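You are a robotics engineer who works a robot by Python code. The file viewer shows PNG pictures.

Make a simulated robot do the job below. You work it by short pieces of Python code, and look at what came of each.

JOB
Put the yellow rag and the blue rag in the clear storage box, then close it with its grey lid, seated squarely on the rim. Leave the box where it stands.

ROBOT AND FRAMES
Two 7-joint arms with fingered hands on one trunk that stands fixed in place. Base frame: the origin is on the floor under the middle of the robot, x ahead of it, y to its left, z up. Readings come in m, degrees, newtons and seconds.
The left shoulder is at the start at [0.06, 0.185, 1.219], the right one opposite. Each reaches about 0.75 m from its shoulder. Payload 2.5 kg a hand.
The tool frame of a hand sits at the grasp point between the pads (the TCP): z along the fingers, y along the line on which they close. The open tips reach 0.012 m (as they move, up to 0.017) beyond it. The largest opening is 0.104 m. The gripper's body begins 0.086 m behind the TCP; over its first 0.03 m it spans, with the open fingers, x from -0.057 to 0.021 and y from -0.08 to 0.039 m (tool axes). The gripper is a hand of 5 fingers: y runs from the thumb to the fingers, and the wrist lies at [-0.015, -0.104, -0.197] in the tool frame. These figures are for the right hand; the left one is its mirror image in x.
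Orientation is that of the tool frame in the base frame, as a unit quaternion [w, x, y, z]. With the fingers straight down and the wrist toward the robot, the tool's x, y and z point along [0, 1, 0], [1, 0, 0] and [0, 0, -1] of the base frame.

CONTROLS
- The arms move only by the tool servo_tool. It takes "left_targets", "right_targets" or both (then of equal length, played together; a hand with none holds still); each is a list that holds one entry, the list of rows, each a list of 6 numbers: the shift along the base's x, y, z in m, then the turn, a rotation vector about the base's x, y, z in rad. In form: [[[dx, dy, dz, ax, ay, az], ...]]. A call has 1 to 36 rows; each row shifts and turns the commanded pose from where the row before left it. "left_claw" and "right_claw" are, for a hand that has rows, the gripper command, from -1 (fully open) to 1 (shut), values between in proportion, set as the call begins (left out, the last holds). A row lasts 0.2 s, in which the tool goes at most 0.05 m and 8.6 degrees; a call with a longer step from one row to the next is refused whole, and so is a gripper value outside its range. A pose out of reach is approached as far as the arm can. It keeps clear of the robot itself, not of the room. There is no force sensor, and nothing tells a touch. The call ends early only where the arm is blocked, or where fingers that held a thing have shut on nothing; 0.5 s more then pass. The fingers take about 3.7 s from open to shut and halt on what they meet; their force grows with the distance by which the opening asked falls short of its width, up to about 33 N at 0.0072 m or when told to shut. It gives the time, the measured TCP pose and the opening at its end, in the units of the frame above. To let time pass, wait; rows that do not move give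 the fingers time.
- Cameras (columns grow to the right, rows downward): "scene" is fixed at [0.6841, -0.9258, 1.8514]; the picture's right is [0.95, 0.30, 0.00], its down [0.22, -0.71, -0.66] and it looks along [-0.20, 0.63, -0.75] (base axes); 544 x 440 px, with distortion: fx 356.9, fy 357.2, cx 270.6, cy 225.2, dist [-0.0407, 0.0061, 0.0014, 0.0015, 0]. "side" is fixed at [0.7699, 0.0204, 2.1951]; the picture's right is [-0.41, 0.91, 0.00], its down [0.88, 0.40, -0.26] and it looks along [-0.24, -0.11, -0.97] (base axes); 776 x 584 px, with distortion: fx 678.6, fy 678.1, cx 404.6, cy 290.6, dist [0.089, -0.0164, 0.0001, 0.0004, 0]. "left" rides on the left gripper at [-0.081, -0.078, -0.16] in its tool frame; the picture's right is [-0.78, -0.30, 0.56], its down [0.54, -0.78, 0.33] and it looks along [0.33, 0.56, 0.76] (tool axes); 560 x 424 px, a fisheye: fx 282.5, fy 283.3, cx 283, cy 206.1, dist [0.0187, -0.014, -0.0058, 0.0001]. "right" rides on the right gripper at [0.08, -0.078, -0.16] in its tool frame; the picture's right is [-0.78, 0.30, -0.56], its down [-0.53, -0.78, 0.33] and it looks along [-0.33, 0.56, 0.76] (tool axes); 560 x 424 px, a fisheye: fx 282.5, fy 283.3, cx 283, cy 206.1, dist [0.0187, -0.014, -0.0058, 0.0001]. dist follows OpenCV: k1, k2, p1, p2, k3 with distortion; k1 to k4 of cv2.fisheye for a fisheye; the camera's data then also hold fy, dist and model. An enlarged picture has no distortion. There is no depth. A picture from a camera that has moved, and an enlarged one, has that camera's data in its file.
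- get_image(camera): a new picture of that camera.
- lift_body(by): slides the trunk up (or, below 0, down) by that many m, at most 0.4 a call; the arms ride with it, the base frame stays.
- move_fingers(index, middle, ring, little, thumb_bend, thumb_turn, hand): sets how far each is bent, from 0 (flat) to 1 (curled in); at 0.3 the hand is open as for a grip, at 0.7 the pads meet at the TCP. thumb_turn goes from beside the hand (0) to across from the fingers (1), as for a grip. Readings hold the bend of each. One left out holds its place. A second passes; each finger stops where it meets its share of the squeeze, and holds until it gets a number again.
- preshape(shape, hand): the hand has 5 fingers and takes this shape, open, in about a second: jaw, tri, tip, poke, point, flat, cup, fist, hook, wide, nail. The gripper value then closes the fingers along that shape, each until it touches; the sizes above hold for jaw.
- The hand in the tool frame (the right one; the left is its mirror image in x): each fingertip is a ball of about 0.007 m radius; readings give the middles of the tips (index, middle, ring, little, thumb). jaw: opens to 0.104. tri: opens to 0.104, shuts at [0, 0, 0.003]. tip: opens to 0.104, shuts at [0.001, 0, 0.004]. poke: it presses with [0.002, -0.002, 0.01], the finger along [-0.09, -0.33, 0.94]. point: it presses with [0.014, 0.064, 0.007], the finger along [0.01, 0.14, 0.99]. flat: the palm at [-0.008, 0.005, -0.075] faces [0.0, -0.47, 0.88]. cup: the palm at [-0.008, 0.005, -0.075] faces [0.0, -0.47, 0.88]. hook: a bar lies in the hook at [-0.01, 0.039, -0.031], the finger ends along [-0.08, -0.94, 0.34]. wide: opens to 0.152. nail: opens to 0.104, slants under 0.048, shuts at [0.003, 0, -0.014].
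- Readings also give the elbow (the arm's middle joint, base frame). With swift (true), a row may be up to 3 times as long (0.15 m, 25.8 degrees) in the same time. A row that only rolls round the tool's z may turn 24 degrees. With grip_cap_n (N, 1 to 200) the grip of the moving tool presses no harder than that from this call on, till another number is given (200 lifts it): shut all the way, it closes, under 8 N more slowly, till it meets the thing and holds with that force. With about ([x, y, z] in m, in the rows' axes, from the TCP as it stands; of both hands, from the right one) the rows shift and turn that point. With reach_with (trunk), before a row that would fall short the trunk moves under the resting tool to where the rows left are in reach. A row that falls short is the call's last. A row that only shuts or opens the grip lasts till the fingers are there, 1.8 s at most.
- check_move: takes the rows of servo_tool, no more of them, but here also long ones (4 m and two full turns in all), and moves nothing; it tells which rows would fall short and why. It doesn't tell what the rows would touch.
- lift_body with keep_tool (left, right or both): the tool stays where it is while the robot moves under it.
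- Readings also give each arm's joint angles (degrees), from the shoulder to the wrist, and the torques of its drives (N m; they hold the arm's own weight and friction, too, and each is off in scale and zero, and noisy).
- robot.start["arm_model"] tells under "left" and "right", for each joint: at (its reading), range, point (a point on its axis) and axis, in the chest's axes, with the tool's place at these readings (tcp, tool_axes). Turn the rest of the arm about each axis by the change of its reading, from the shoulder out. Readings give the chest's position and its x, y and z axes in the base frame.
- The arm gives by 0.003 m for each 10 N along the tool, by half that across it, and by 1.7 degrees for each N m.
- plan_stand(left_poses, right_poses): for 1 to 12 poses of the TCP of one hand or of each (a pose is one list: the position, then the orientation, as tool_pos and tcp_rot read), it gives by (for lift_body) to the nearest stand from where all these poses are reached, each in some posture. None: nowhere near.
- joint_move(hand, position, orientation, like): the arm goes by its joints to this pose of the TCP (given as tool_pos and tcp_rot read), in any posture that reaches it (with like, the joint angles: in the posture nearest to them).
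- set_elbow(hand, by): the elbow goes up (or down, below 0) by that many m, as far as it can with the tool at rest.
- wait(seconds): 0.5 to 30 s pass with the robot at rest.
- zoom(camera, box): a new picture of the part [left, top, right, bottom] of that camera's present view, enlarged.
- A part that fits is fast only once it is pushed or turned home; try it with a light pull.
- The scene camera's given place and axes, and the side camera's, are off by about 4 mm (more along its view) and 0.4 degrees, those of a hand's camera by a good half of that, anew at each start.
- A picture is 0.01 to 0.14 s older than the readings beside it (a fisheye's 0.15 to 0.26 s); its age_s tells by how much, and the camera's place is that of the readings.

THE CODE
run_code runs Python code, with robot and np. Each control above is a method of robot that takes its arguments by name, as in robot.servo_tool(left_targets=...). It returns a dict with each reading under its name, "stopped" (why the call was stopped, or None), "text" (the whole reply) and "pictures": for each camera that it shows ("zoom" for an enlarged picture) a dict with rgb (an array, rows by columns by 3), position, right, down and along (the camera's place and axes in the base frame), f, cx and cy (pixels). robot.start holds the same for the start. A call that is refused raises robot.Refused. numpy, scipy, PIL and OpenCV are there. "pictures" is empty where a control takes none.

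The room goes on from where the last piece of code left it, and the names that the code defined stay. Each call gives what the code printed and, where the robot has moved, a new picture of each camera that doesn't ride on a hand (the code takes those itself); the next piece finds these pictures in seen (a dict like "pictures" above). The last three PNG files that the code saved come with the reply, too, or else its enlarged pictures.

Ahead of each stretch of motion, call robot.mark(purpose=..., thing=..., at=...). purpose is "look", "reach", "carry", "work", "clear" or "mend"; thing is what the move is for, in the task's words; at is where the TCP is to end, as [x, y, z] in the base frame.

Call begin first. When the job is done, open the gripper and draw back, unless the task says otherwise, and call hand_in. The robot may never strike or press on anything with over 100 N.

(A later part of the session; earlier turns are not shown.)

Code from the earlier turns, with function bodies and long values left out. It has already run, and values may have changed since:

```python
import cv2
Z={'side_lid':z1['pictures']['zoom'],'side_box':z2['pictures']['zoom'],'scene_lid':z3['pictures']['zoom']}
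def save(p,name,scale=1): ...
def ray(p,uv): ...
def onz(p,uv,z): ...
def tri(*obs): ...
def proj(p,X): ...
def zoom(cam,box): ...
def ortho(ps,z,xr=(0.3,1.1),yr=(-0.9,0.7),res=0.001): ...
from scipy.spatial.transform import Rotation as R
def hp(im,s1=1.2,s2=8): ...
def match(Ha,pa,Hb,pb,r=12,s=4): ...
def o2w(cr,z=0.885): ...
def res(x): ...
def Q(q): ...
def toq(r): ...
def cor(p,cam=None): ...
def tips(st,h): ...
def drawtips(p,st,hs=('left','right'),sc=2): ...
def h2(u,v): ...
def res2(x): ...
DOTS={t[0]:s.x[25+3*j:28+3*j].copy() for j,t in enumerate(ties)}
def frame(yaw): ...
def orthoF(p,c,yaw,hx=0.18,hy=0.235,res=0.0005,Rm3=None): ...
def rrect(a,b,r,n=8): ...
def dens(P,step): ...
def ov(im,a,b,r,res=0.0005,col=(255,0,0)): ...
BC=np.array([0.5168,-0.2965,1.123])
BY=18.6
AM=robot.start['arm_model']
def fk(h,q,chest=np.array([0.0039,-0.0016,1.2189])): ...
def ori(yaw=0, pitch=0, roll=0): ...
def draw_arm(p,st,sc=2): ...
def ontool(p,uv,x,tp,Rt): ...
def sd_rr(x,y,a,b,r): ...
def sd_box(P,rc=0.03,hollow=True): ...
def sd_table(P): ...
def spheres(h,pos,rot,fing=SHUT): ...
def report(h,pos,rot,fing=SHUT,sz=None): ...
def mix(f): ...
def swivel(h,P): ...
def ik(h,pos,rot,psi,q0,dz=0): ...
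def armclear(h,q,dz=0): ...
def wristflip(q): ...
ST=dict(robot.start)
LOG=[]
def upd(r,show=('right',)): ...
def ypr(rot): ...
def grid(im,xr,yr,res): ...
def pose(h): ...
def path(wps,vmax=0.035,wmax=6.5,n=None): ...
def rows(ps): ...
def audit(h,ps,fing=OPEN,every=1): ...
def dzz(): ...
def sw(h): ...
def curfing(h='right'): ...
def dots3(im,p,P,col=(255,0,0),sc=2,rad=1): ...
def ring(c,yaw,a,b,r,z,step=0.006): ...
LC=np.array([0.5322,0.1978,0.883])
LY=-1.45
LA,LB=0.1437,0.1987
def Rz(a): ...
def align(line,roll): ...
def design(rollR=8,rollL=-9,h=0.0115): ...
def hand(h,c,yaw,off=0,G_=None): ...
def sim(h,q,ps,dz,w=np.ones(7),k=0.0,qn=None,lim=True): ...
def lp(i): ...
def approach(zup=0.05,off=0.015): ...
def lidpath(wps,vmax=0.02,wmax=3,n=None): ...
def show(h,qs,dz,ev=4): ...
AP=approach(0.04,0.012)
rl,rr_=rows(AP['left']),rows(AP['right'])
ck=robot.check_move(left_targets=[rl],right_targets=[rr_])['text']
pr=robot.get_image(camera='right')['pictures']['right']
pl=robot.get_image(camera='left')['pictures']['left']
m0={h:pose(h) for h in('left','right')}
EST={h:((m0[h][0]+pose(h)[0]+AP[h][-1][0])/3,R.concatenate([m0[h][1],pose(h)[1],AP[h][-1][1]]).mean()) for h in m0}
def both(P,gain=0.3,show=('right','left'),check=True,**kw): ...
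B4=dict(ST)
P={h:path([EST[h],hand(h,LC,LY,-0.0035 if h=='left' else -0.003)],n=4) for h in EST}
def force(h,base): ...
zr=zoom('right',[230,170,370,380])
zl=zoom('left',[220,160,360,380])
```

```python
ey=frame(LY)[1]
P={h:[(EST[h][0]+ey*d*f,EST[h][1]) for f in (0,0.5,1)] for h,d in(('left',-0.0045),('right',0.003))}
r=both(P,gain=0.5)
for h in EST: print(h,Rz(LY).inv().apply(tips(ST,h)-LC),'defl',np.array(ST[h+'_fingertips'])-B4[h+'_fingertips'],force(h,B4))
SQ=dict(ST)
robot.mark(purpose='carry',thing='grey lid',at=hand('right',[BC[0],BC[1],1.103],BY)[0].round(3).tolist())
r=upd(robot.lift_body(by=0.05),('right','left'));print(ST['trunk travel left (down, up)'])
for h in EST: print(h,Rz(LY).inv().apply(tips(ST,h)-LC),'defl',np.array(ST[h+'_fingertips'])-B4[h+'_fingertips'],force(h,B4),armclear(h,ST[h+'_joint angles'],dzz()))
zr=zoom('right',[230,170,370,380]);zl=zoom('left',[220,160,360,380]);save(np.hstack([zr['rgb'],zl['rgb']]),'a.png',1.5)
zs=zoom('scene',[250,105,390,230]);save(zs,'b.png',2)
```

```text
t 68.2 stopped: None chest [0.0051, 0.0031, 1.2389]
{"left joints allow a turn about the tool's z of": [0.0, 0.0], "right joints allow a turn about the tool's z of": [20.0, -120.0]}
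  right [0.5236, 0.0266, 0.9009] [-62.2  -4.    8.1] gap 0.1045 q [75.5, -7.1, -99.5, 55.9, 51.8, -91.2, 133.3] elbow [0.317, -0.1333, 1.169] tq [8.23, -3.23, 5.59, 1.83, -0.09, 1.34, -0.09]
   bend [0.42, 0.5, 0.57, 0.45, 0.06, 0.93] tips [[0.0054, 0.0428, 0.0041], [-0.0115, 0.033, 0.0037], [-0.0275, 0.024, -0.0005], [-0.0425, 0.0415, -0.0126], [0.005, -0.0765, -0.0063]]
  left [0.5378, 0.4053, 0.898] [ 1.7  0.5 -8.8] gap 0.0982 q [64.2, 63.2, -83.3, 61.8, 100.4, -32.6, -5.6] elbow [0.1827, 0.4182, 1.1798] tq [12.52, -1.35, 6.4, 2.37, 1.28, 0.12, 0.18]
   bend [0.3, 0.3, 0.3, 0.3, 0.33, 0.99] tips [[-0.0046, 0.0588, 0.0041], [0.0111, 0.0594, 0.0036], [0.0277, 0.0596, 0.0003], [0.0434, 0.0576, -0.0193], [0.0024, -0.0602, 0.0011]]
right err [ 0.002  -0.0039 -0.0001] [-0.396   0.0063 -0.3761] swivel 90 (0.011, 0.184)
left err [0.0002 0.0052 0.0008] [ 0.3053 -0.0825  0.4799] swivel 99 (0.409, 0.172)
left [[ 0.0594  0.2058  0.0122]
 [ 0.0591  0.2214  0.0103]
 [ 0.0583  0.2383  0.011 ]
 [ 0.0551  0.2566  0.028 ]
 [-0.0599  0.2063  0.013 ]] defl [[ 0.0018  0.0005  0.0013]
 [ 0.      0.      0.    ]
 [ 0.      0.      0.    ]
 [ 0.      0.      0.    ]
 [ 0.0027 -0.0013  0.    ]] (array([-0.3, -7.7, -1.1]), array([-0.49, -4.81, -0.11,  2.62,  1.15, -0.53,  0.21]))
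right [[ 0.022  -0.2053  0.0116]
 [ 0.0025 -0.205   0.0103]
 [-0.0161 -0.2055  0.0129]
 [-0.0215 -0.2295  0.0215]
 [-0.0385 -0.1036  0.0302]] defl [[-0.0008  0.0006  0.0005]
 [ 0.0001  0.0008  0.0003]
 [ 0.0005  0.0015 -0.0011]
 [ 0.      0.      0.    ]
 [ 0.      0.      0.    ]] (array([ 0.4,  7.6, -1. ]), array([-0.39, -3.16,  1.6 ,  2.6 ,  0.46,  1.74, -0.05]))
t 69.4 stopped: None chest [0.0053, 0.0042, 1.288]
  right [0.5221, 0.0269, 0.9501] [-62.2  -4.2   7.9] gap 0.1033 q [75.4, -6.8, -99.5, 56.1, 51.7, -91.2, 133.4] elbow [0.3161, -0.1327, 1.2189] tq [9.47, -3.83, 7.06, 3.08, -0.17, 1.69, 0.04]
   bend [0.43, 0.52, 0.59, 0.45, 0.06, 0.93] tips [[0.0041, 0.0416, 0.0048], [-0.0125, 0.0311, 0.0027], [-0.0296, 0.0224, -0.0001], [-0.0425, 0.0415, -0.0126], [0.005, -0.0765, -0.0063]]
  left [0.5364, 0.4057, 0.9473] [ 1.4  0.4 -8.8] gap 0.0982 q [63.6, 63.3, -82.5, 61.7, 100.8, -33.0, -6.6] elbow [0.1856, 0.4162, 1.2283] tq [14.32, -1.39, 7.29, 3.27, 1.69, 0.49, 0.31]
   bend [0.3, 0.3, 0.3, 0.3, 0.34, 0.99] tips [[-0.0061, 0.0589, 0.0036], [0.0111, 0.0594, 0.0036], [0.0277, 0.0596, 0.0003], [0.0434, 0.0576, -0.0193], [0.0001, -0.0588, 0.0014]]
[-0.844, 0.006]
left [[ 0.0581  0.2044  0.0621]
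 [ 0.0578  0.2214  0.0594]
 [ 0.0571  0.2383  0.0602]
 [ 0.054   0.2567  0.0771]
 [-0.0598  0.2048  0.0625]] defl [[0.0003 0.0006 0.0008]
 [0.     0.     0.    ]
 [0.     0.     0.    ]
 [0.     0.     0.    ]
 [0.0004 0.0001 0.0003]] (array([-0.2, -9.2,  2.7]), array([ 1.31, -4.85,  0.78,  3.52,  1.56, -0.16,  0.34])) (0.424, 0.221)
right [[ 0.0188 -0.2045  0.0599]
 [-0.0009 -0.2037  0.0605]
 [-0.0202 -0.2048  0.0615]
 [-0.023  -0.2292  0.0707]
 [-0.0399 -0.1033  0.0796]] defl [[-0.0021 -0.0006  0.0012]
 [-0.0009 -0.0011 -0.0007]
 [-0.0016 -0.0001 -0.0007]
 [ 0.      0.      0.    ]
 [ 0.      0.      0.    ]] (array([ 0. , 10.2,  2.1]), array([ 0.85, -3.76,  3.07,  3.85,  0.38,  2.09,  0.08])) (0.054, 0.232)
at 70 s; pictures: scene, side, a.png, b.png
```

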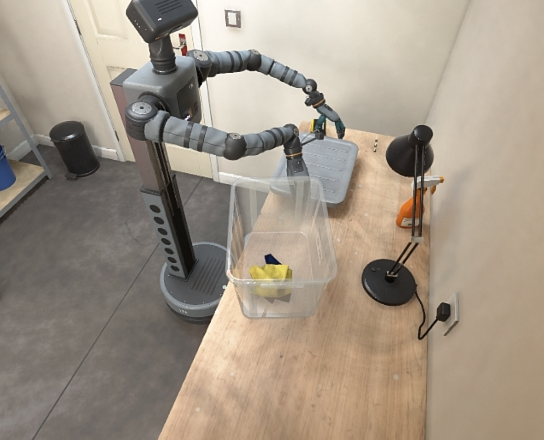

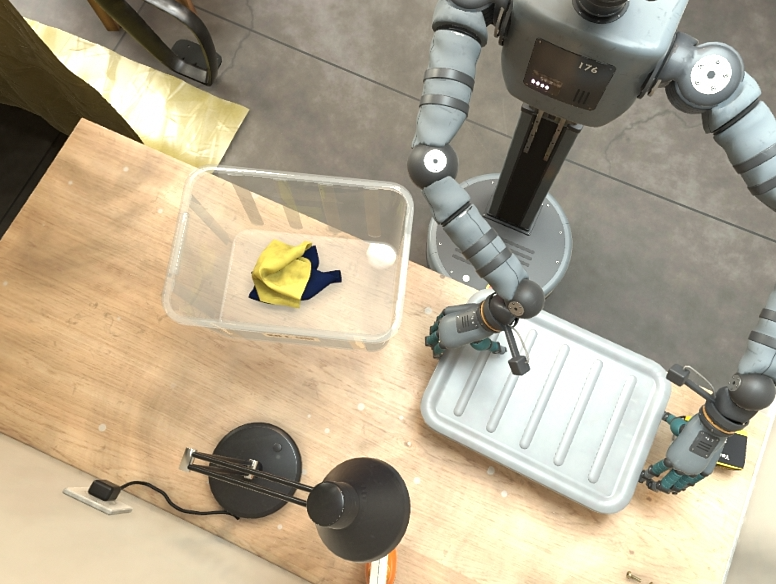

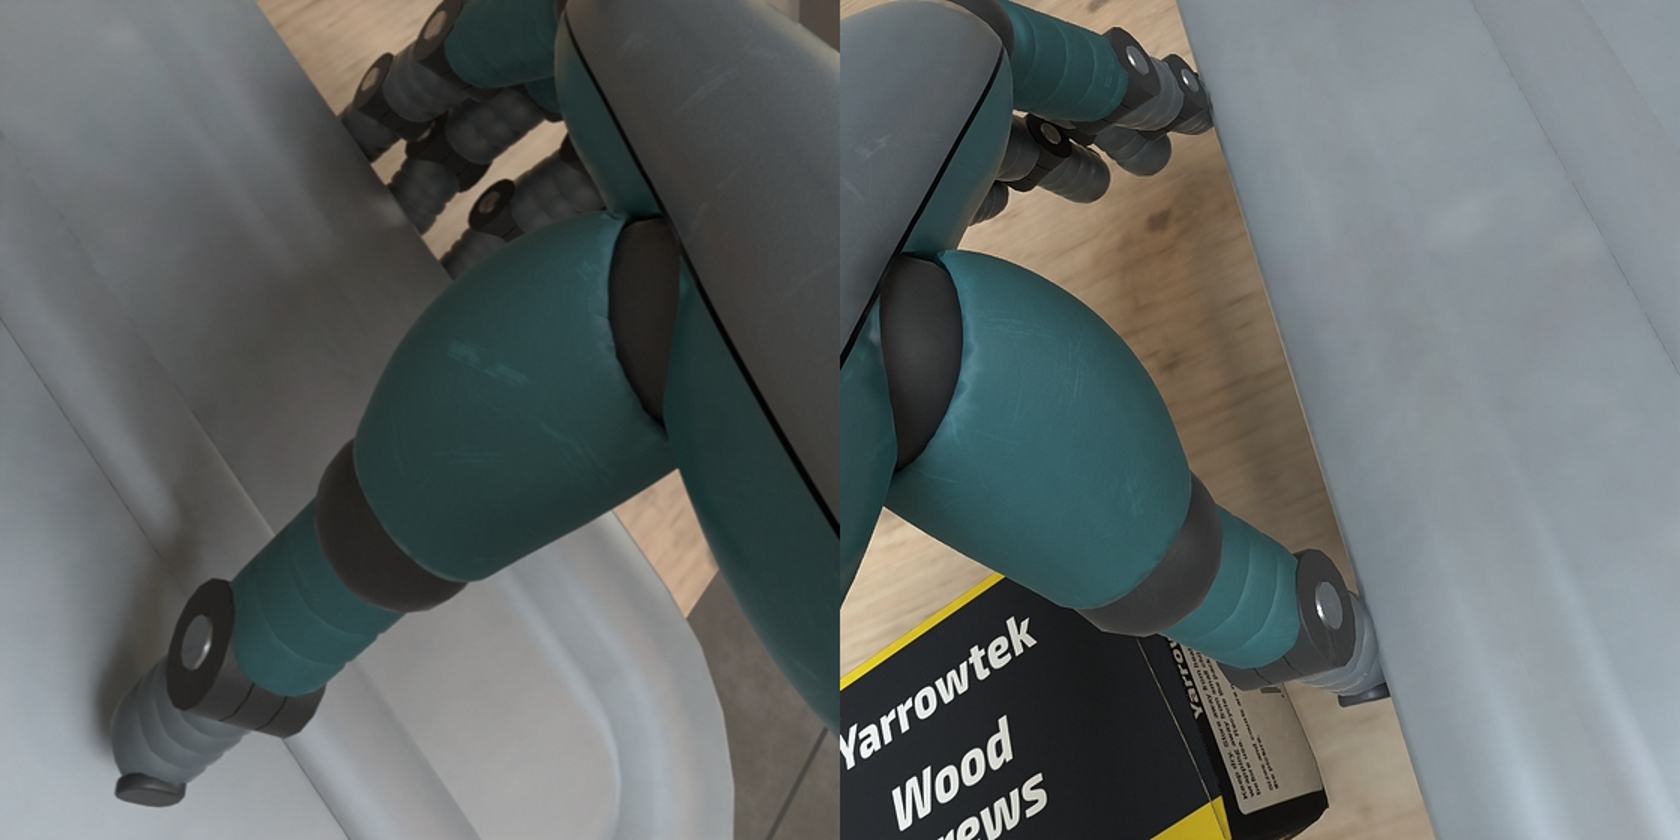

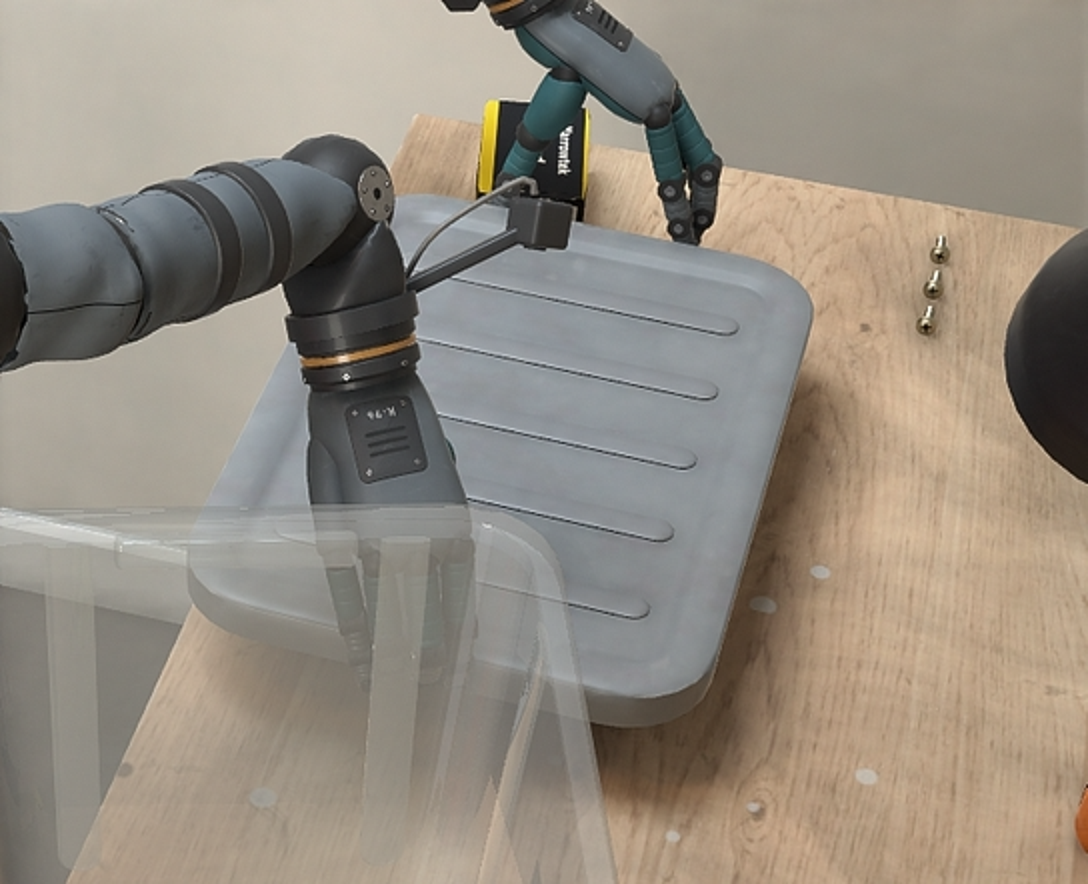

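```python
for h in EST: EST[h]=((pose(h)[0]+np.array(SQ[h+'_tool_pos'])+[0,0,0.0493])/2,R.concatenate([pose(h)[1],Q(SQ[h+'_tcp_rot'])]).mean())
L0=LC+[-0.0005,0.0,0.049]
G2={h:(Rz(LY).inv().apply(EST[h][0]-L0),Rz(LY).inv()*EST[h][1]) for h in EST}
mid=np.array(AM['right']['range']).mean(1)
for k in (0,0.002,0.004,0.008):
    print(k,[sim(h,LOG[15][h+'_joint angles'],AP[h],0.0195,k=k,qn=mid)[-1].round() for h in('right','left')])
print(LOG[16]['right_joint angles'],LOG[16]['left_joint angles'])
LP=lidpath([(L0,LY),([0.525,0.195,1.05],6),([0.515,0.165,1.145],12),([0.512,0.03,1.165],16),([0.515,-0.18,1.16],18),([BC[0],BC[1],1.14],BY)],vmax=0.022,wmax=2.5)
print(len(LP))
def lidpts(c,rot): q=dens(rrect(LA,LB,0.04),0.01);return np.array(c)+rot.apply(np.c_[q,np.zeros(len(q))])
print([round(float(sd_box(lidpts(c,y)).min()),3) for c,y in LP])
P={h:[hand(h,c,y,0,G2) for c,y in LP] for h in EST}
for h in('right','left'):
    print(h,[float(report(h,p,r_,curfing(h))['box'][1]) for p,r_ in P[h][::2]],max(report(h,p,r_,curfing(h),1.288)['reach'] for p,r_ in P[h]))
    for k in (0,0.006):
        print(' k',k);show(h,sim(h,ST[h+'_joint angles'],P[h],dzz(),k=k,qn=mid),dzz())
print(robot.check_move(left_targets=[rows(P['left'])],right_targets=[rows(P['right'])])['text'])
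```

```text
0 [array([  91.,   -5., -114.,   65.,   72.,  -86.,  139.]), array([ 56.,  64., -61.,  61.,  92., -45.,  -8.])]
0.002 [array([  84.,   -3., -103.,   65.,   61.,  -93.,  136.]), array([ 52.,  63., -54.,  61.,  89., -48.,  -8.])]
0.004 [array([ 78.,  -2., -93.,  65.,  50., -98., 132.]), array([ 48.,  61., -46.,  61.,  84., -50.,  -8.])]
0.008 [array([  69.,   -3.,  -80.,   65.,   36., -104.,  125.]), array([ 43.,  58., -33.,  61.,  78., -55.,  -9.])]
[79.1, -0.8, -95.2, 67.5, 52.1, -97.4, 133.9] [68.4, 66.1, -81.7, 62.5, 101.6, -38.8, -7.6]
36
[0.102, 0.102, 0.101, 0.1, 0.099, 0.097, 0.095, 0.092, 0.084, 0.073, 0.066, 0.059, 0.051, 0.039, 0.035, 0.038, 0.04, 0.041, 0.042, 0.042, 0.042, 0.042, 0.041, 0.041, 0.04, 0.039, 0.039, 0.038, 0.037, 0.035, 0.032, 0.028, 0.024, 0.021, 0.018, 0.018]
right [0.075, 0.072, 0.066, 0.054, 0.042, 0.031, 0.041, 0.039, 0.044, 0.048, 0.053, 0.058, 0.065, 0.073, 0.079, 0.052, 0.029, 0.023] 0.4886
 k 0
    [  75.   -7. -100.   56.   52.  -91.  133.] 90 (0.054, 0.232) [ 0.32 -0.13  1.22] [0.44 0.08 1.15]
    [ 82.  -4. -96.  62.  55. -95. 129.] 91 (0.079, 0.286) [ 0.33 -0.15  1.25] [0.44 0.08 1.21]
    [ 91.  -1. -91.  66.  59. -99. 120.] 92 (0.124, 0.367) [ 0.33 -0.16  1.29] [0.45 0.06 1.29]
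    [  99.    6.  -87.   70.   64. -102.  110.] 92 (0.161, 0.406) [ 0.33 -0.19  1.33] [0.45 0.03 1.37]
    [ 101.   22.  -86.   81.   64. -100.  102.] 90 (0.172, 0.411) [ 0.31 -0.27  1.34] [ 0.46 -0.06  1.38]
    [100.  36. -85.  86.  64. -96.  92.] 87 (0.18, 0.411) [ 0.29 -0.33  1.33] [ 0.46 -0.15  1.39]
    [100.  47. -85.  84.  65. -90.  80.] 85 (0.185, 0.412) [ 0.25 -0.37  1.33] [ 0.46 -0.23  1.38]
    [ 99.  55. -84.  77.  66. -83.  66.] 83 (0.188, 0.413) [ 0.23 -0.39  1.32] [ 0.47 -0.32  1.38]
    [ 97.  58. -84.  62.  69. -75.  49.] 81 (0.183, 0.41) [ 0.22 -0.4   1.31] [ 0.47 -0.41  1.37]
    [ 97.  58. -83.  55.  71. -72.  42.] 81 (0.18, 0.406) [ 0.22 -0.4   1.31] [ 0.47 -0.44  1.36]
 k 0.006
    [  75.   -7. -100.   56.   52.  -91.  133.] 90 (0.054, 0.232) [ 0.32 -0.13  1.22] [0.44 0.08 1.15]
    [ 78.  -4. -91.  62.  49. -98. 126.] 84 (0.065, 0.286) [ 0.32 -0.15  1.23] [0.44 0.08 1.21]
    [  84.   -1.  -80.   66.   48. -105.  116.] 79 (0.096, 0.339) [ 0.33 -0.16  1.27] [0.45 0.06 1.29]
    [  90.    4.  -71.   70.   48. -111.  104.] 74 (0.123, 0.366) [ 0.33 -0.19  1.29] [0.45 0.03 1.37]
    [  87.   19.  -65.   81.   47. -111.   94.] 69 (0.117, 0.358) [ 0.32 -0.25  1.28] [ 0.46 -0.06  1.38]
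    [  83.   31.  -58.   86.   46. -109.   83.] 65 (0.116, 0.349) [ 0.3  -0.31  1.27] [ 0.46 -0.15  1.39]
    [  79.   42.  -52.   84.   46. -103.   70.] 61 (0.13, 0.346) [ 0.27 -0.35  1.26] [ 0.46 -0.23  1.38]
    [ 77.  48. -46.  77.  46. -96.  57.] 57 (0.143, 0.351) [ 0.25 -0.38  1.26] [ 0.47 -0.32  1.38]
    [ 76.  51. -42.  62.  46. -88.  41.] 53 (0.148, 0.355) [ 0.24 -0.39  1.26] [ 0.47 -0.41  1.37]
    [ 76.  51. -39.  55.  45. -84.  34.] 50 (0.148, 0.355) [ 0.24 -0.39  1.26] [ 0.47 -0.44  1.36]
left [0.416, 0.416, 0.418, 0.423, 0.43, 0.436, 0.431, 0.401, 0.366, 0.325, 0.285, 0.244, 0.203, 0.162, 0.123, 0.085, 0.048, 0.028] 0.4772
 k 0
    [ 64.  63. -82.  62. 101. -33.  -7.] 98 (0.424, 0.221) [0.19 0.42 1.23] [0.43 0.44 1.14]
    [ 71.  71. -85.  75.  90. -38.  11.] 96 (0.424, 0.275) [0.16 0.43 1.26] [0.41 0.44 1.2 ]
    [ 81.  80. -81.  90.  81. -53.  26.] 89 (0.424, 0.36) [0.13 0.45 1.28] [0.38 0.42 1.28]
    [ 90.  82. -75. 104.  77. -70.  41.] 80 (0.424, 0.424) [0.12 0.45 1.29] [0.35 0.38 1.36]
    [ 93.  74. -74. 117.  70. -81.  63.] 80 (0.424, 0.426) [0.15 0.44 1.3 ] [0.34 0.28 1.37]
    [ 95.  60. -75. 122.  66. -91.  82.] 82 (0.377, 0.408) [0.21 0.41 1.31] [0.33 0.19 1.38]
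    [ 97.  41. -78. 120.  64. -99.  97.] 85 (0.313, 0.399) [0.27 0.35 1.32] [0.33 0.11 1.37]
    [  98.   22.  -80.  111.   63. -104.  106.] 88 (0.258, 0.4) [0.31 0.27 1.33] [0.33 0.02 1.37]
    [  97.    4.  -83.   97.   60. -104.  111.] 90 (0.211, 0.397) [0.33 0.19 1.33] [ 0.33 -0.07  1.36]
    [  97.   -2.  -84.   90.   59. -103.  112.] 91 (0.196, 0.395) [0.33 0.15 1.32] [ 0.33 -0.1   1.35]
 k 0.006
    [ 64.  63. -82.  62. 101. -33.  -7.] 98 (0.424, 0.221) [0.19 0.42 1.23] [0.43 0.44 1.14]
    [ 66.  71. -77.  75.  87. -40.  10.] 94 (0.424, 0.275) [0.16 0.43 1.25] [0.41 0.44 1.2 ]
    [ 71.  79. -69.  90.  79. -55.  26.] 86 (0.424, 0.36) [0.13 0.45 1.27] [0.38 0.42 1.28]
    [ 75.  81. -59. 104.  75. -72.  41.] 77 (0.424, 0.418) [0.12 0.45 1.28] [0.35 0.38 1.36]
    [ 76.  72. -55. 117.  67. -87.  61.] 73 (0.424, 0.403) [0.16 0.44 1.28] [0.34 0.28 1.37]
    [  78.   55.  -55.  122.   61. -101.   77.] 70 (0.377, 0.364) [0.23 0.4  1.27] [0.33 0.19 1.38]
    [  80.   36.  -59.  120.   54. -112.   89.] 69 (0.313, 0.34) [0.29 0.33 1.26] [0.33 0.11 1.37]
    [  85.   19.  -67.  111.   52. -115.   99.] 73 (0.258, 0.347) [0.32 0.25 1.27] [0.33 0.02 1.37]
    [  85.    1.  -70.   97.   46. -115.  102.] 73 (0.21, 0.343) [0.33 0.17 1.27] [ 0.33 -0.07  1.36]
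    [  83.   -5.  -70.   90.   42. -114.  102.] 70 (0.192, 0.337) [0.33 0.14 1.26] [ 0.33 -0.1   1.35]
every row is in reach
left fingertips at the last pose, as now bent (base frame): [[0.508, -0.09, 1.153], [0.502, -0.074, 1.15], [0.497, -0.058, 1.151], [0.487, -0.042, 1.167], [0.396, -0.127, 1.153]]
right fingertips at the last pose, as now bent (base frame): [[0.599, -0.48, 1.15], [0.581, -0.486, 1.152], [0.564, -0.492, 1.154], [0.568, -0.518, 1.161], [0.512, -0.404, 1.171]]
at 70 s; pictures: scene, side
```

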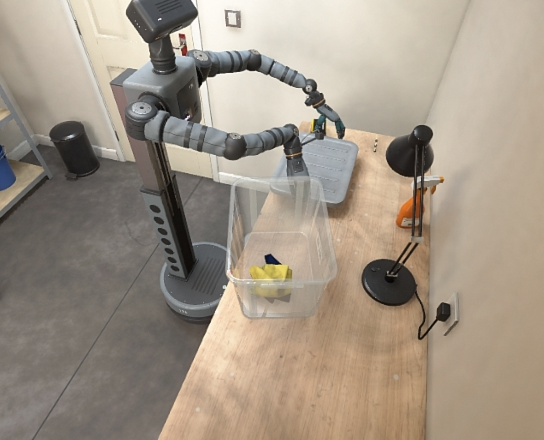

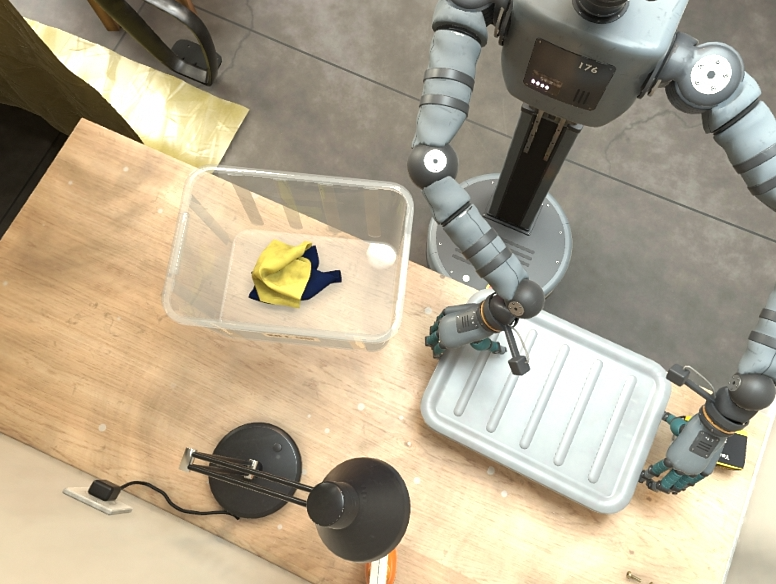

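```python
QN={h:np.array(robot.start[h+'_joint angles']) for h in EST}
for k in (0.001,0.002,0.003):
    print(k,[sim(h,LOG[15][h+'_joint angles'],AP[h],0.0195,k=k,qn=QN[h])[-1].round() for h in('right','left')])
KN=[('mP',[-0.011,0.06,-0.036],0.009),('rP',[-0.029,0.05,-0.036],0.009),('lP',[-0.046,0.042,-0.045],0.009)]
LP=lidpath([(L0,LY),([0.525,0.20,1.05],6),([0.516,0.19,1.135],12),([0.514,0.155,1.16],14)],vmax=0.018,wmax=2.5)
P={h:[hand(h,c,y,0,G2) for c,y in LP] for h in EST}
print(len(LP),[round(float(sd_box(lidpts(c,y)).min()),3) for c,y in LP])
cl=[float(report('right',p,r_,curfing('right')+KN)['box'][1]) for p,r_ in P['right']];print(cl)
qs=sim('right',ST['right_joint angles'],P['right'],dzz(),k=0.0025,qn=QN['right']);show('right',qs,dzz())
if min(cl)>0.025 and qs[:,5].min()>-112:
    r=both(P,gain=0)
    for h in EST: print(h,force(h,B4))
zr=zoom('right',[230,170,370,380]);zl=zoom('left',[220,160,360,380]);save(np.hstack([zr['rgb'],zl['rgb']]),'a.png',1.5)
```

```text
0.001 [array([  86.,   -3., -106.,   65.,   64.,  -91.,  137.]), array([ 56.,  64., -61.,  61.,  93., -45.,  -8.])]
0.002 [array([  82.,   -3., -100.,   65.,   57.,  -95.,  135.]), array([ 56.,  64., -62.,  61.,  93., -45.,  -8.])]
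0.003 [array([ 79.,  -2., -94.,  65.,  51., -98., 132.]), array([ 57.,  64., -62.,  61.,  93., -45.,  -8.])]
18 [0.102, 0.102, 0.102, 0.102, 0.101, 0.101, 0.1, 0.098, 0.097, 0.092, 0.085, 0.08, 0.077, 0.074, 0.066, 0.059, 0.055, 0.053]
[0.057, 0.057, 0.056, 0.055, 0.054, 0.053, 0.052, 0.047, 0.041, 0.039, 0.038, 0.042, 0.042, 0.047, 0.049, 0.05, 0.051, 0.052]
    [  75.   -7. -100.   56.   52.  -91.  133.] 90 (0.054, 0.232) [ 0.32 -0.13  1.22] [0.44 0.08 1.15]
    [ 79.  -5. -95.  60.  52. -95. 129.] 88 (0.07, 0.277) [ 0.32 -0.14  1.24] [0.44 0.08 1.2 ]
    [  86.   -3.  -89.   64.   54. -100.  121.] 87 (0.101, 0.344) [ 0.33 -0.15  1.27] [0.45 0.07 1.27]
    [  93.   -1.  -83.   65.   56. -104.  112.] 85 (0.134, 0.377) [ 0.33 -0.16  1.3 ] [0.45 0.06 1.34]
    [  96.    6.  -79.   69.   57. -106.  104.] 83 (0.149, 0.393) [ 0.33 -0.19  1.32] [0.46 0.02 1.38]
    [  96.    6.  -78.   70.   56. -106.  104.] 83 (0.149, 0.392) [ 0.33 -0.2   1.32] [0.46 0.02 1.38]
t 73.5 stopped: None chest [0.0064, 0.0033, 1.2888]
{"left joints allow a turn about the tool's z of": [110.0, -130.0], "right joints allow a turn about the tool's z of": [30.0, -140.0]}
  right [0.5517, -0.0135, 1.1785] [-47.2  -4.3   7.7] gap 0.1023 q [99.8, 6.6, -84.6, 69.7, 62.8, -102.8, 106.9] elbow [0.3261, -0.1954, 1.3356] tq [9.9, -3.48, 8.24, 2.33, 0.78, 2.22, -0.01]
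   bend [0.44, 0.51, 0.58, 0.45, 0.06, 0.93] tips [[0.0087, 0.0409, 0.0051], [-0.0066, 0.0309, 0.0048], [-0.0262, 0.0217, 0.0015], [-0.0425, 0.0415, -0.0126], [0.005, -0.0765, -0.0063]]
  left [0.4635, 0.3566, 1.1733] [17.5  0.2 -8.8] gap 0.0985 q [88.0, 82.6, -70.8, 106.8, 75.4, -73.4, 45.3] elbow [0.1142, 0.4492, 1.2943] tq [10.71, -4.78, 8.97, 2.32, 2.11, 2.25, 0.12]
   bend [0.28, 0.3, 0.3, 0.3, 0.34, 1.0] tips [[-0.0047, 0.0602, 0.0016], [0.0111, 0.0594, 0.0036], [0.0277, 0.0596, 0.0003], [0.0434, 0.0576, -0.0193], [0.0032, -0.0558, 0.0017]]
right err [ 0.0007 -0.0013  0.0004] [-0.097   0.3103 -0.4818] swivel 90 (0.165, 0.409)
left err [-0.0004 -0.     -0.002 ] [-0.1192  0.2176  0.4538] swivel 79 (0.424, 0.43)
left (array([  4.4, -11.5,  -1.7]), array([-2.3 , -8.24,  2.46,  2.57,  1.98,  1.6 ,  0.15]))
right (array([-1.1, 12.8,  2.8]), array([ 1.28, -3.41,  4.25,  3.1 ,  1.33,  2.62,  0.03]))
at 74 s; pictures: scene, side, a.png
```

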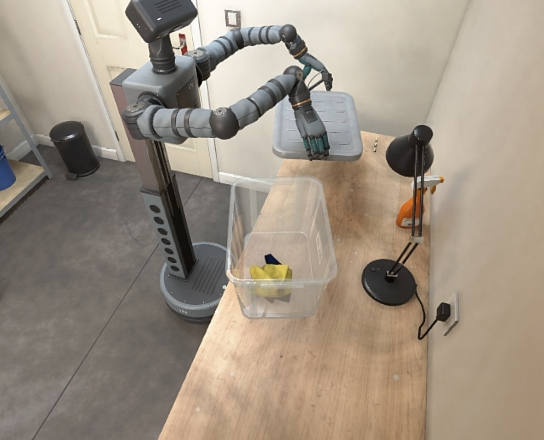

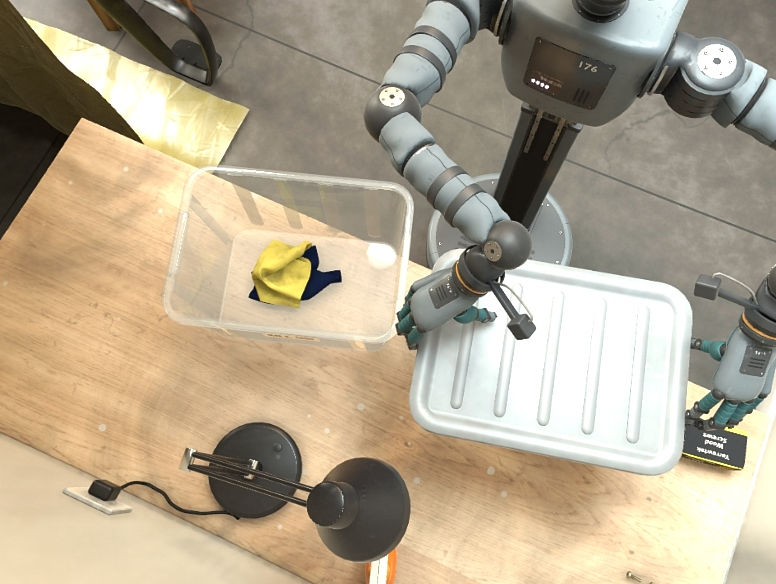

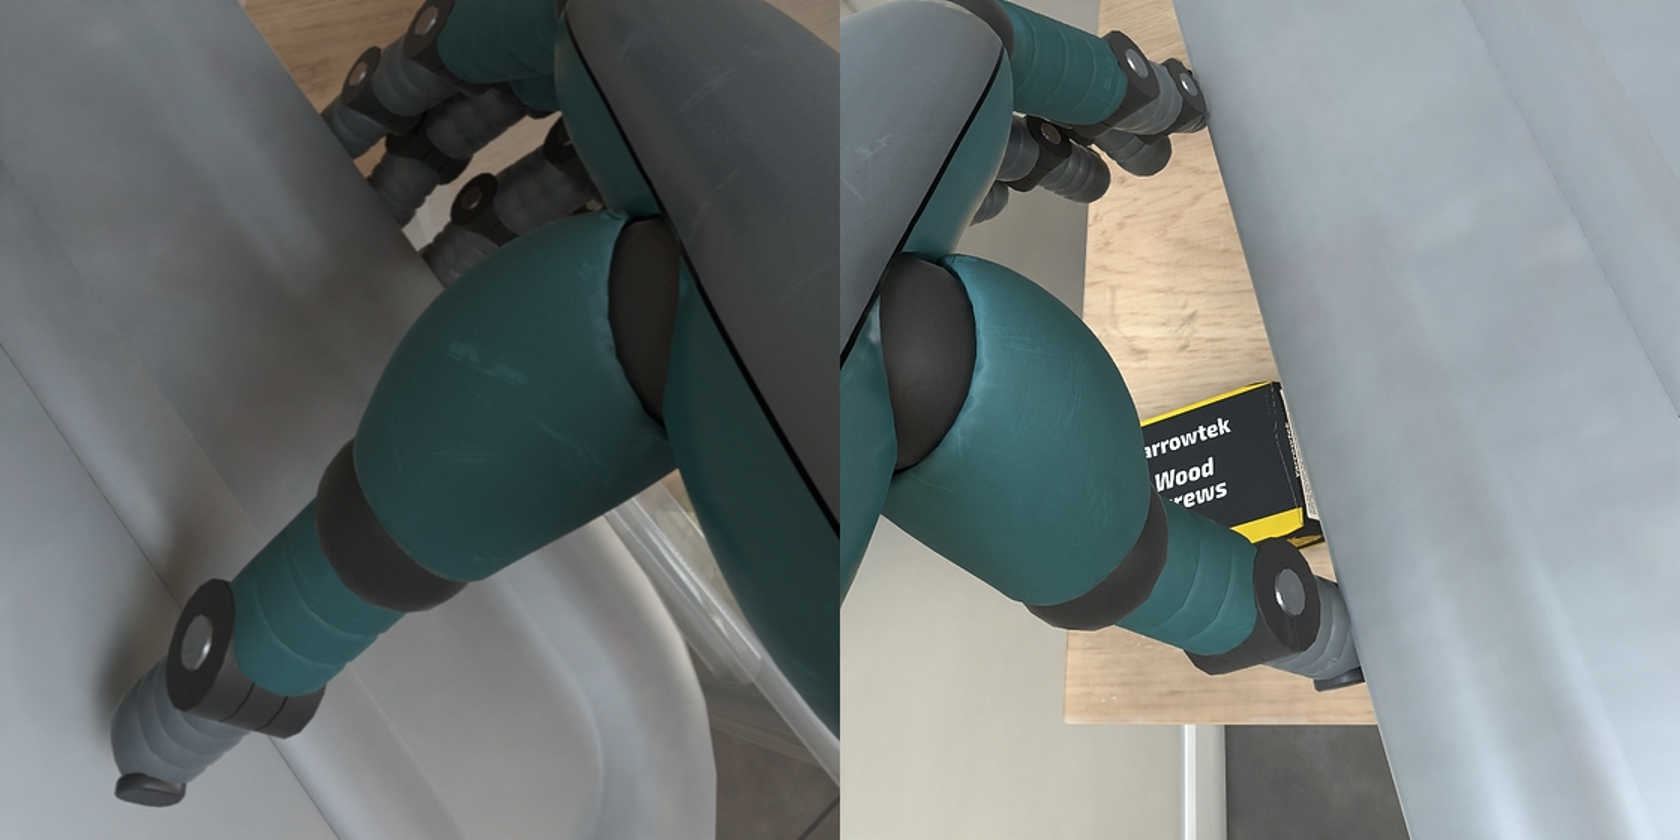

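```python
ZB={'side':zoom('side',[150,145,425,355]),'scene':zoom('scene',[210,165,350,325])}
LP=lidpath([([0.514,0.155,1.16],14),([0.514,-0.02,1.163],16.5),([0.516,-0.2,1.157],18.3),([BC[0],BC[1],1.14],BY)],vmax=0.02,wmax=2.5)
P={h:[hand(h,c,y,0,G2) for c,y in LP] for h in EST}
qs=sim('left',ST['left_joint angles'],P['left'],dzz());show('left',qs,dzz())
if qs[:,5].min()>-113:
    r=both(P,gain=0)
LNOW=LP[-1]
zr=zoom('right',[230,170,370,380]);zl=zoom('left',[220,160,360,380]);save(np.hstack([zr['rgb'],zl['rgb']]),'a.png',1.5)
zs=zoom('scene',[205,150,360,310]);zd=zoom('side',[130,130,440,365]);save(zs,'b.png',2);save(zd,'c.png',2)
```

```text
[ 88.  83. -71. 107.  75. -73.  45.] 79 (0.424, 0.43) [0.11 0.45 1.29] [0.34 0.37 1.37]
    [ 89.  78. -71. 114.  72. -78.  57.] 79 (0.424, 0.427) [0.13 0.44 1.29] [0.34 0.31 1.37]
    [ 91.  66. -72. 121.  67. -88.  74.] 80 (0.403, 0.409) [0.19 0.42 1.3 ] [0.34 0.23 1.37]
    [ 93.  51. -74. 123.  64. -97.  89.] 82 (0.342, 0.393) [0.25 0.38 1.3 ] [0.33 0.15 1.37]
    [  94.   33.  -76.  118.   61. -103.  101.] 84 (0.287, 0.388) [0.3  0.32 1.31] [0.33 0.07 1.37]
    [  95.   16.  -79.  108.   60. -106.  108.] 86 (0.239, 0.389) [0.32 0.24 1.32] [ 0.33 -0.01  1.36]
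    [  95.    1.  -82.   94.   57. -105.  111.] 88 (0.2, 0.387) [0.33 0.17 1.31] [ 0.33 -0.08  1.35]
    [  95.   -2.  -82.   91.   57. -105.  111.] 88 (0.194, 0.386) [0.33 0.15 1.31] [ 0.33 -0.1   1.35]
t 80.5 stopped: None chest [0.0065, -0.0033, 1.2878]
{"left joints allow a turn about the tool's z of": [170.0, -50.0], "right joints allow a turn about the tool's z of": [40.0, -50.0]}
  right [0.5667, -0.4647, 1.1567] [-43.   -4.4   8. ] gap 0.1053 q [97.3, 58.6, -84.5, 57.1, 70.3, -72.3, 44.5] elbow [0.2163, -0.4054, 1.311] tq [8.04, -3.71, 6.62, 4.4, 1.8, 0.22, -0.1]
   bend [0.41, 0.49, 0.59, 0.45, 0.05, 0.93] tips [[0.0128, 0.0427, 0.0052], [-0.0088, 0.0337, 0.0044], [-0.029, 0.0222, -0.0026], [-0.0425, 0.0415, -0.0126], [0.005, -0.0765, -0.0063]]
  left [0.4497, -0.1042, 1.1556] [22.   0.8 -8.4] gap 0.0988 q [100.8, -1.8, -88.2, 91.2, 62.8, -99.9, 114.4] elbow [0.3233, 0.1564, 1.3399] tq [16.14, -2.62, 10.06, -0.88, -1.89, 2.19, 0.14]
   bend [0.28, 0.3, 0.3, 0.3, 0.34, 1.0] tips [[-0.006, 0.0601, 0.002], [0.0111, 0.0594, 0.0036], [0.0277, 0.0596, 0.0003], [0.0434, 0.0576, -0.0193], [0.0027, -0.0561, 0.0008]]
right err [-0.0004 -0.0045 -0.0014] [ 0.2212  0.1706 -0.8149] swivel 81 (0.182, 0.408)
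left err [-0.001  -0.0047  0.0003] [ 0.4597 -0.236   0.4339] swivel 97 (0.194, 0.411)
at 81 s; pictures: scene, side, a.png, b.png, c.png
```

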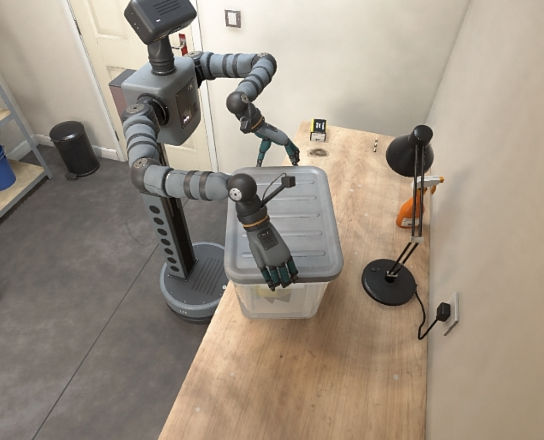

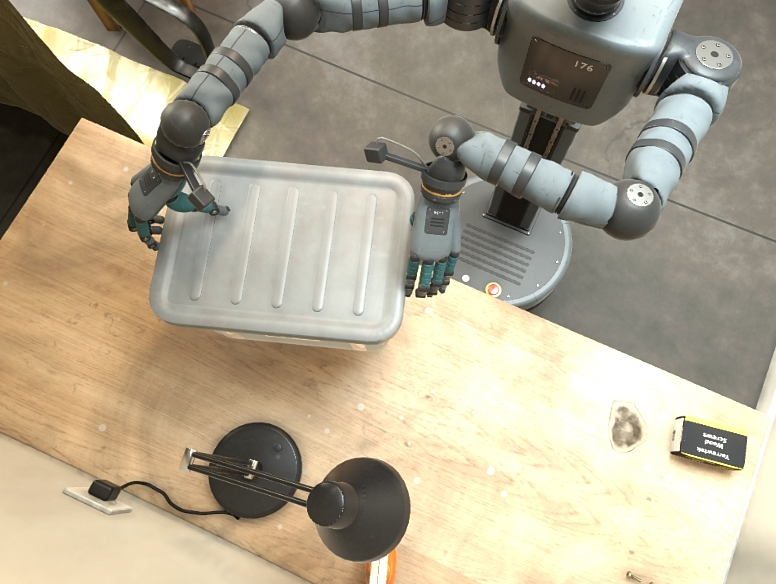

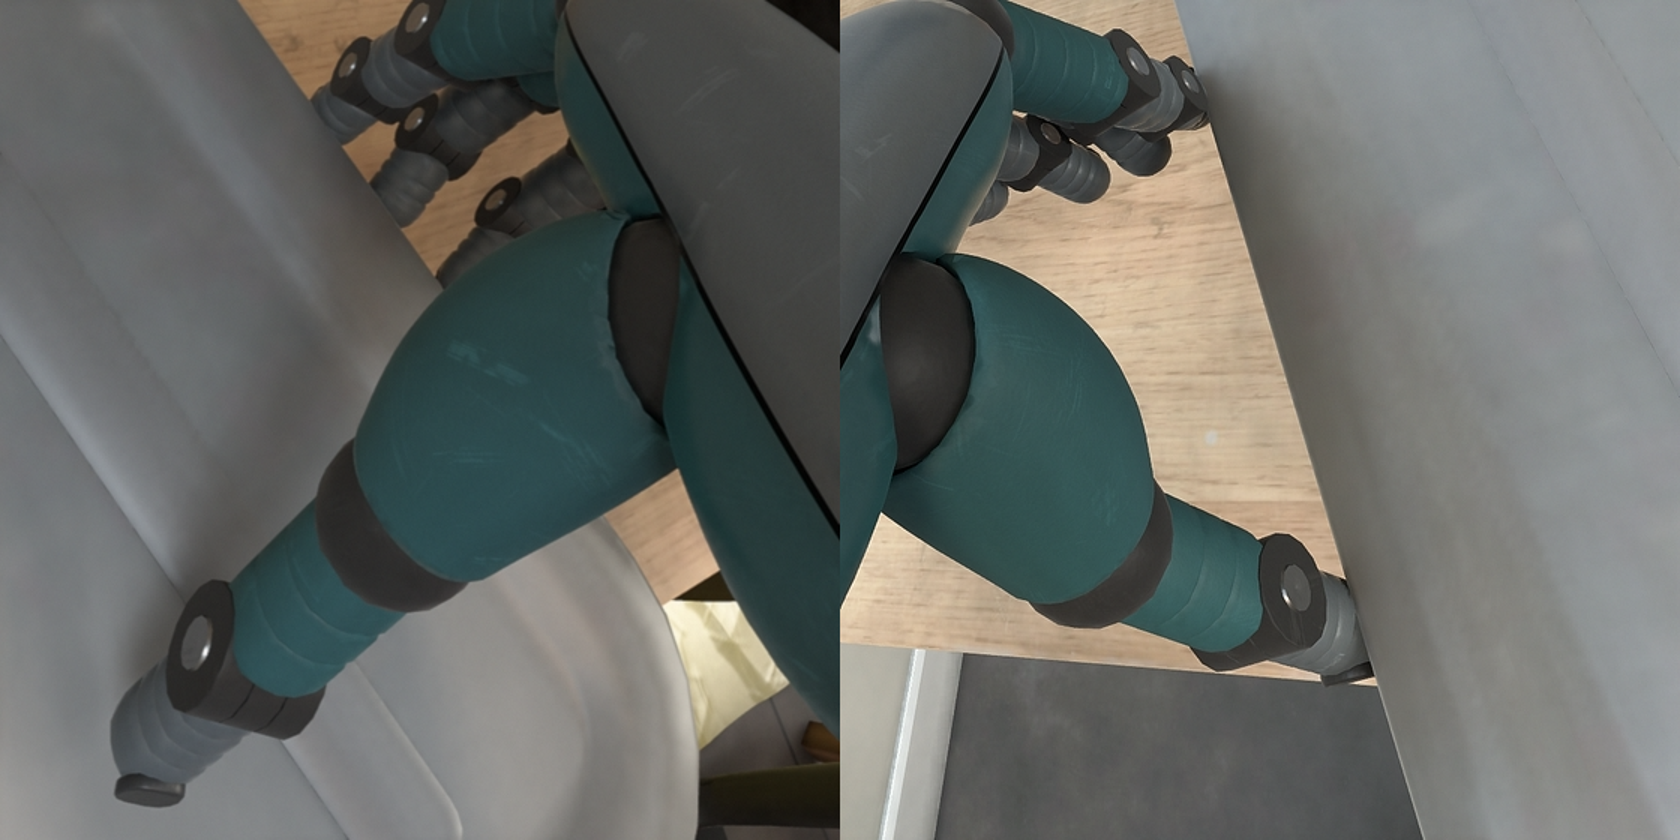

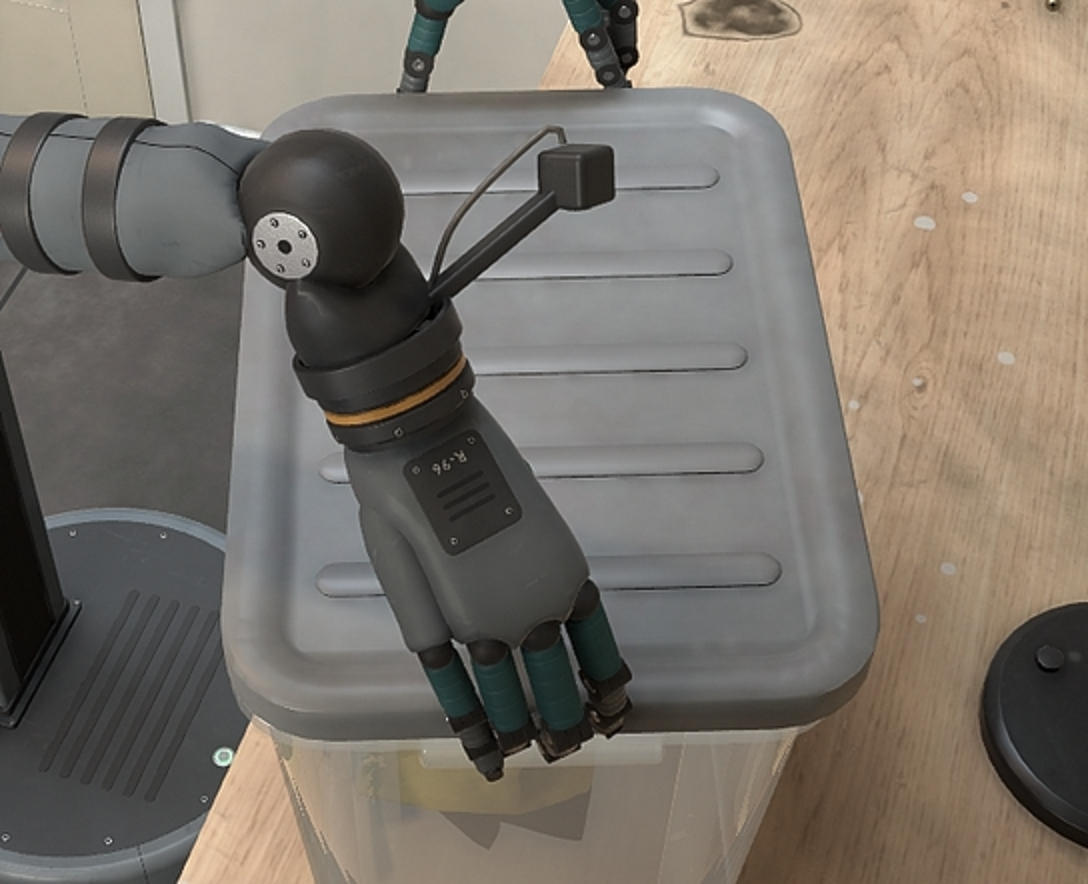

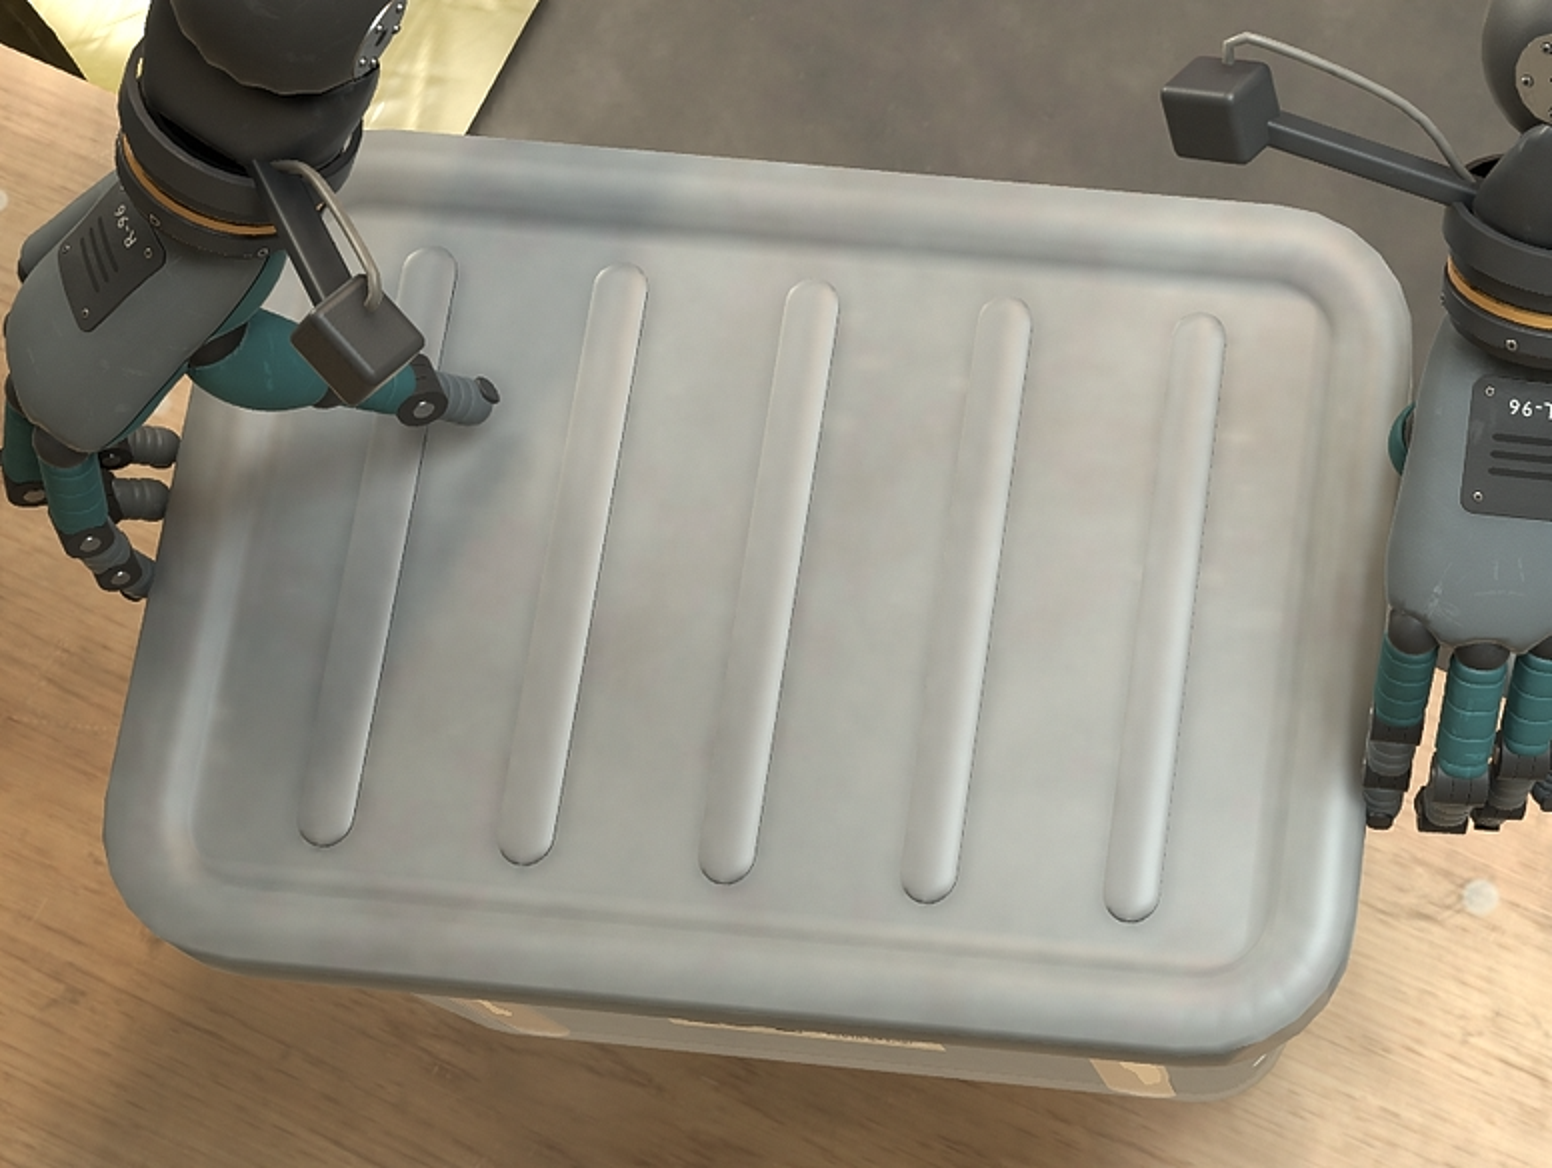

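```python
def gridF(im,res=0.0005):
    return im
c=np.array([BC[0],BC[1],1.14+0.0175])
ribs=np.array([[sx*0.1037,k*0.0642] for k in range(-2,3) for sx in(-1,1)])
def ovl(im):
    im=ov(im,LA,LB,0.043);h,w=im.shape[:2]
    for x,y in ribs: cv2.drawMarker(im,(int(round(w//2+y/0.0005)),int(round(h//2+x/0.0005))),(255,0,0),0,8)
    return im
c0=LC+[0,0,0.0175]
ims=[ovl(orthoF(cor(zd),c,BY)),ovl(orthoF(cor(zs),c,BY)),ovl(orthoF(cor(Z['side_lid']),c0,LY)),ovl(orthoF(cor(Z['scene_lid']),c0,LY))]
save(np.vstack([np.hstack(ims[:2]),np.hstack(ims[2:])]),'a.png')
# rim edge strips, magnified across the edge
def strip(p,c,yaw,side,a,b,half=0.02):
    ex,ey=frame(yaw);t=np.linspace(-1,1,400);d=np.linspace(-half,half,201)
    if side in('near','far'):
        s_=-1 if side=='near' else 1;P=c+(s_*(a+d))[:,None,None]*ex+(t*(b-0.045))[None,:,None]*ey
    else:
        s_=-1 if side=='right' else 1;P=c+(s_*(b+d))[:,None,None]*ey+(t*(a-0.045))[None,:,None]*ex
    uv=proj(p,P.reshape(-1,3)).reshape(201,400,2).astype(np.float32)
    im=cv2.remap(np.ascontiguousarray(p['rgb']),uv[...,0],uv[...,1],cv2.INTER_CUBIC)
    im=cv2.blur(im,(15,1)).astype(float);m=im.mean();im=np.clip((im-m)*1.8+140,0,255).astype(np.uint8)
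    im[100,::8]=(255,0,0);im[:,-2:]=0;im[-2:]=0;cv2.putText(im,side,(5,15),0,0.5,(255,0,0));return im
out=[np.hstack([strip(cor(p),np.array([BC[0],BC[1],1.121]),BY,s_,0.1395,0.1942) for s_ in('near','far','right','left')]) for p in(ZB['side'],Z['side_box'],ZB['scene'],Z['right_box'],Z['left_box'])]
save(np.vstack(out),'b.png')
```

```text
at 81 s; pictures: a.png, b.png
```

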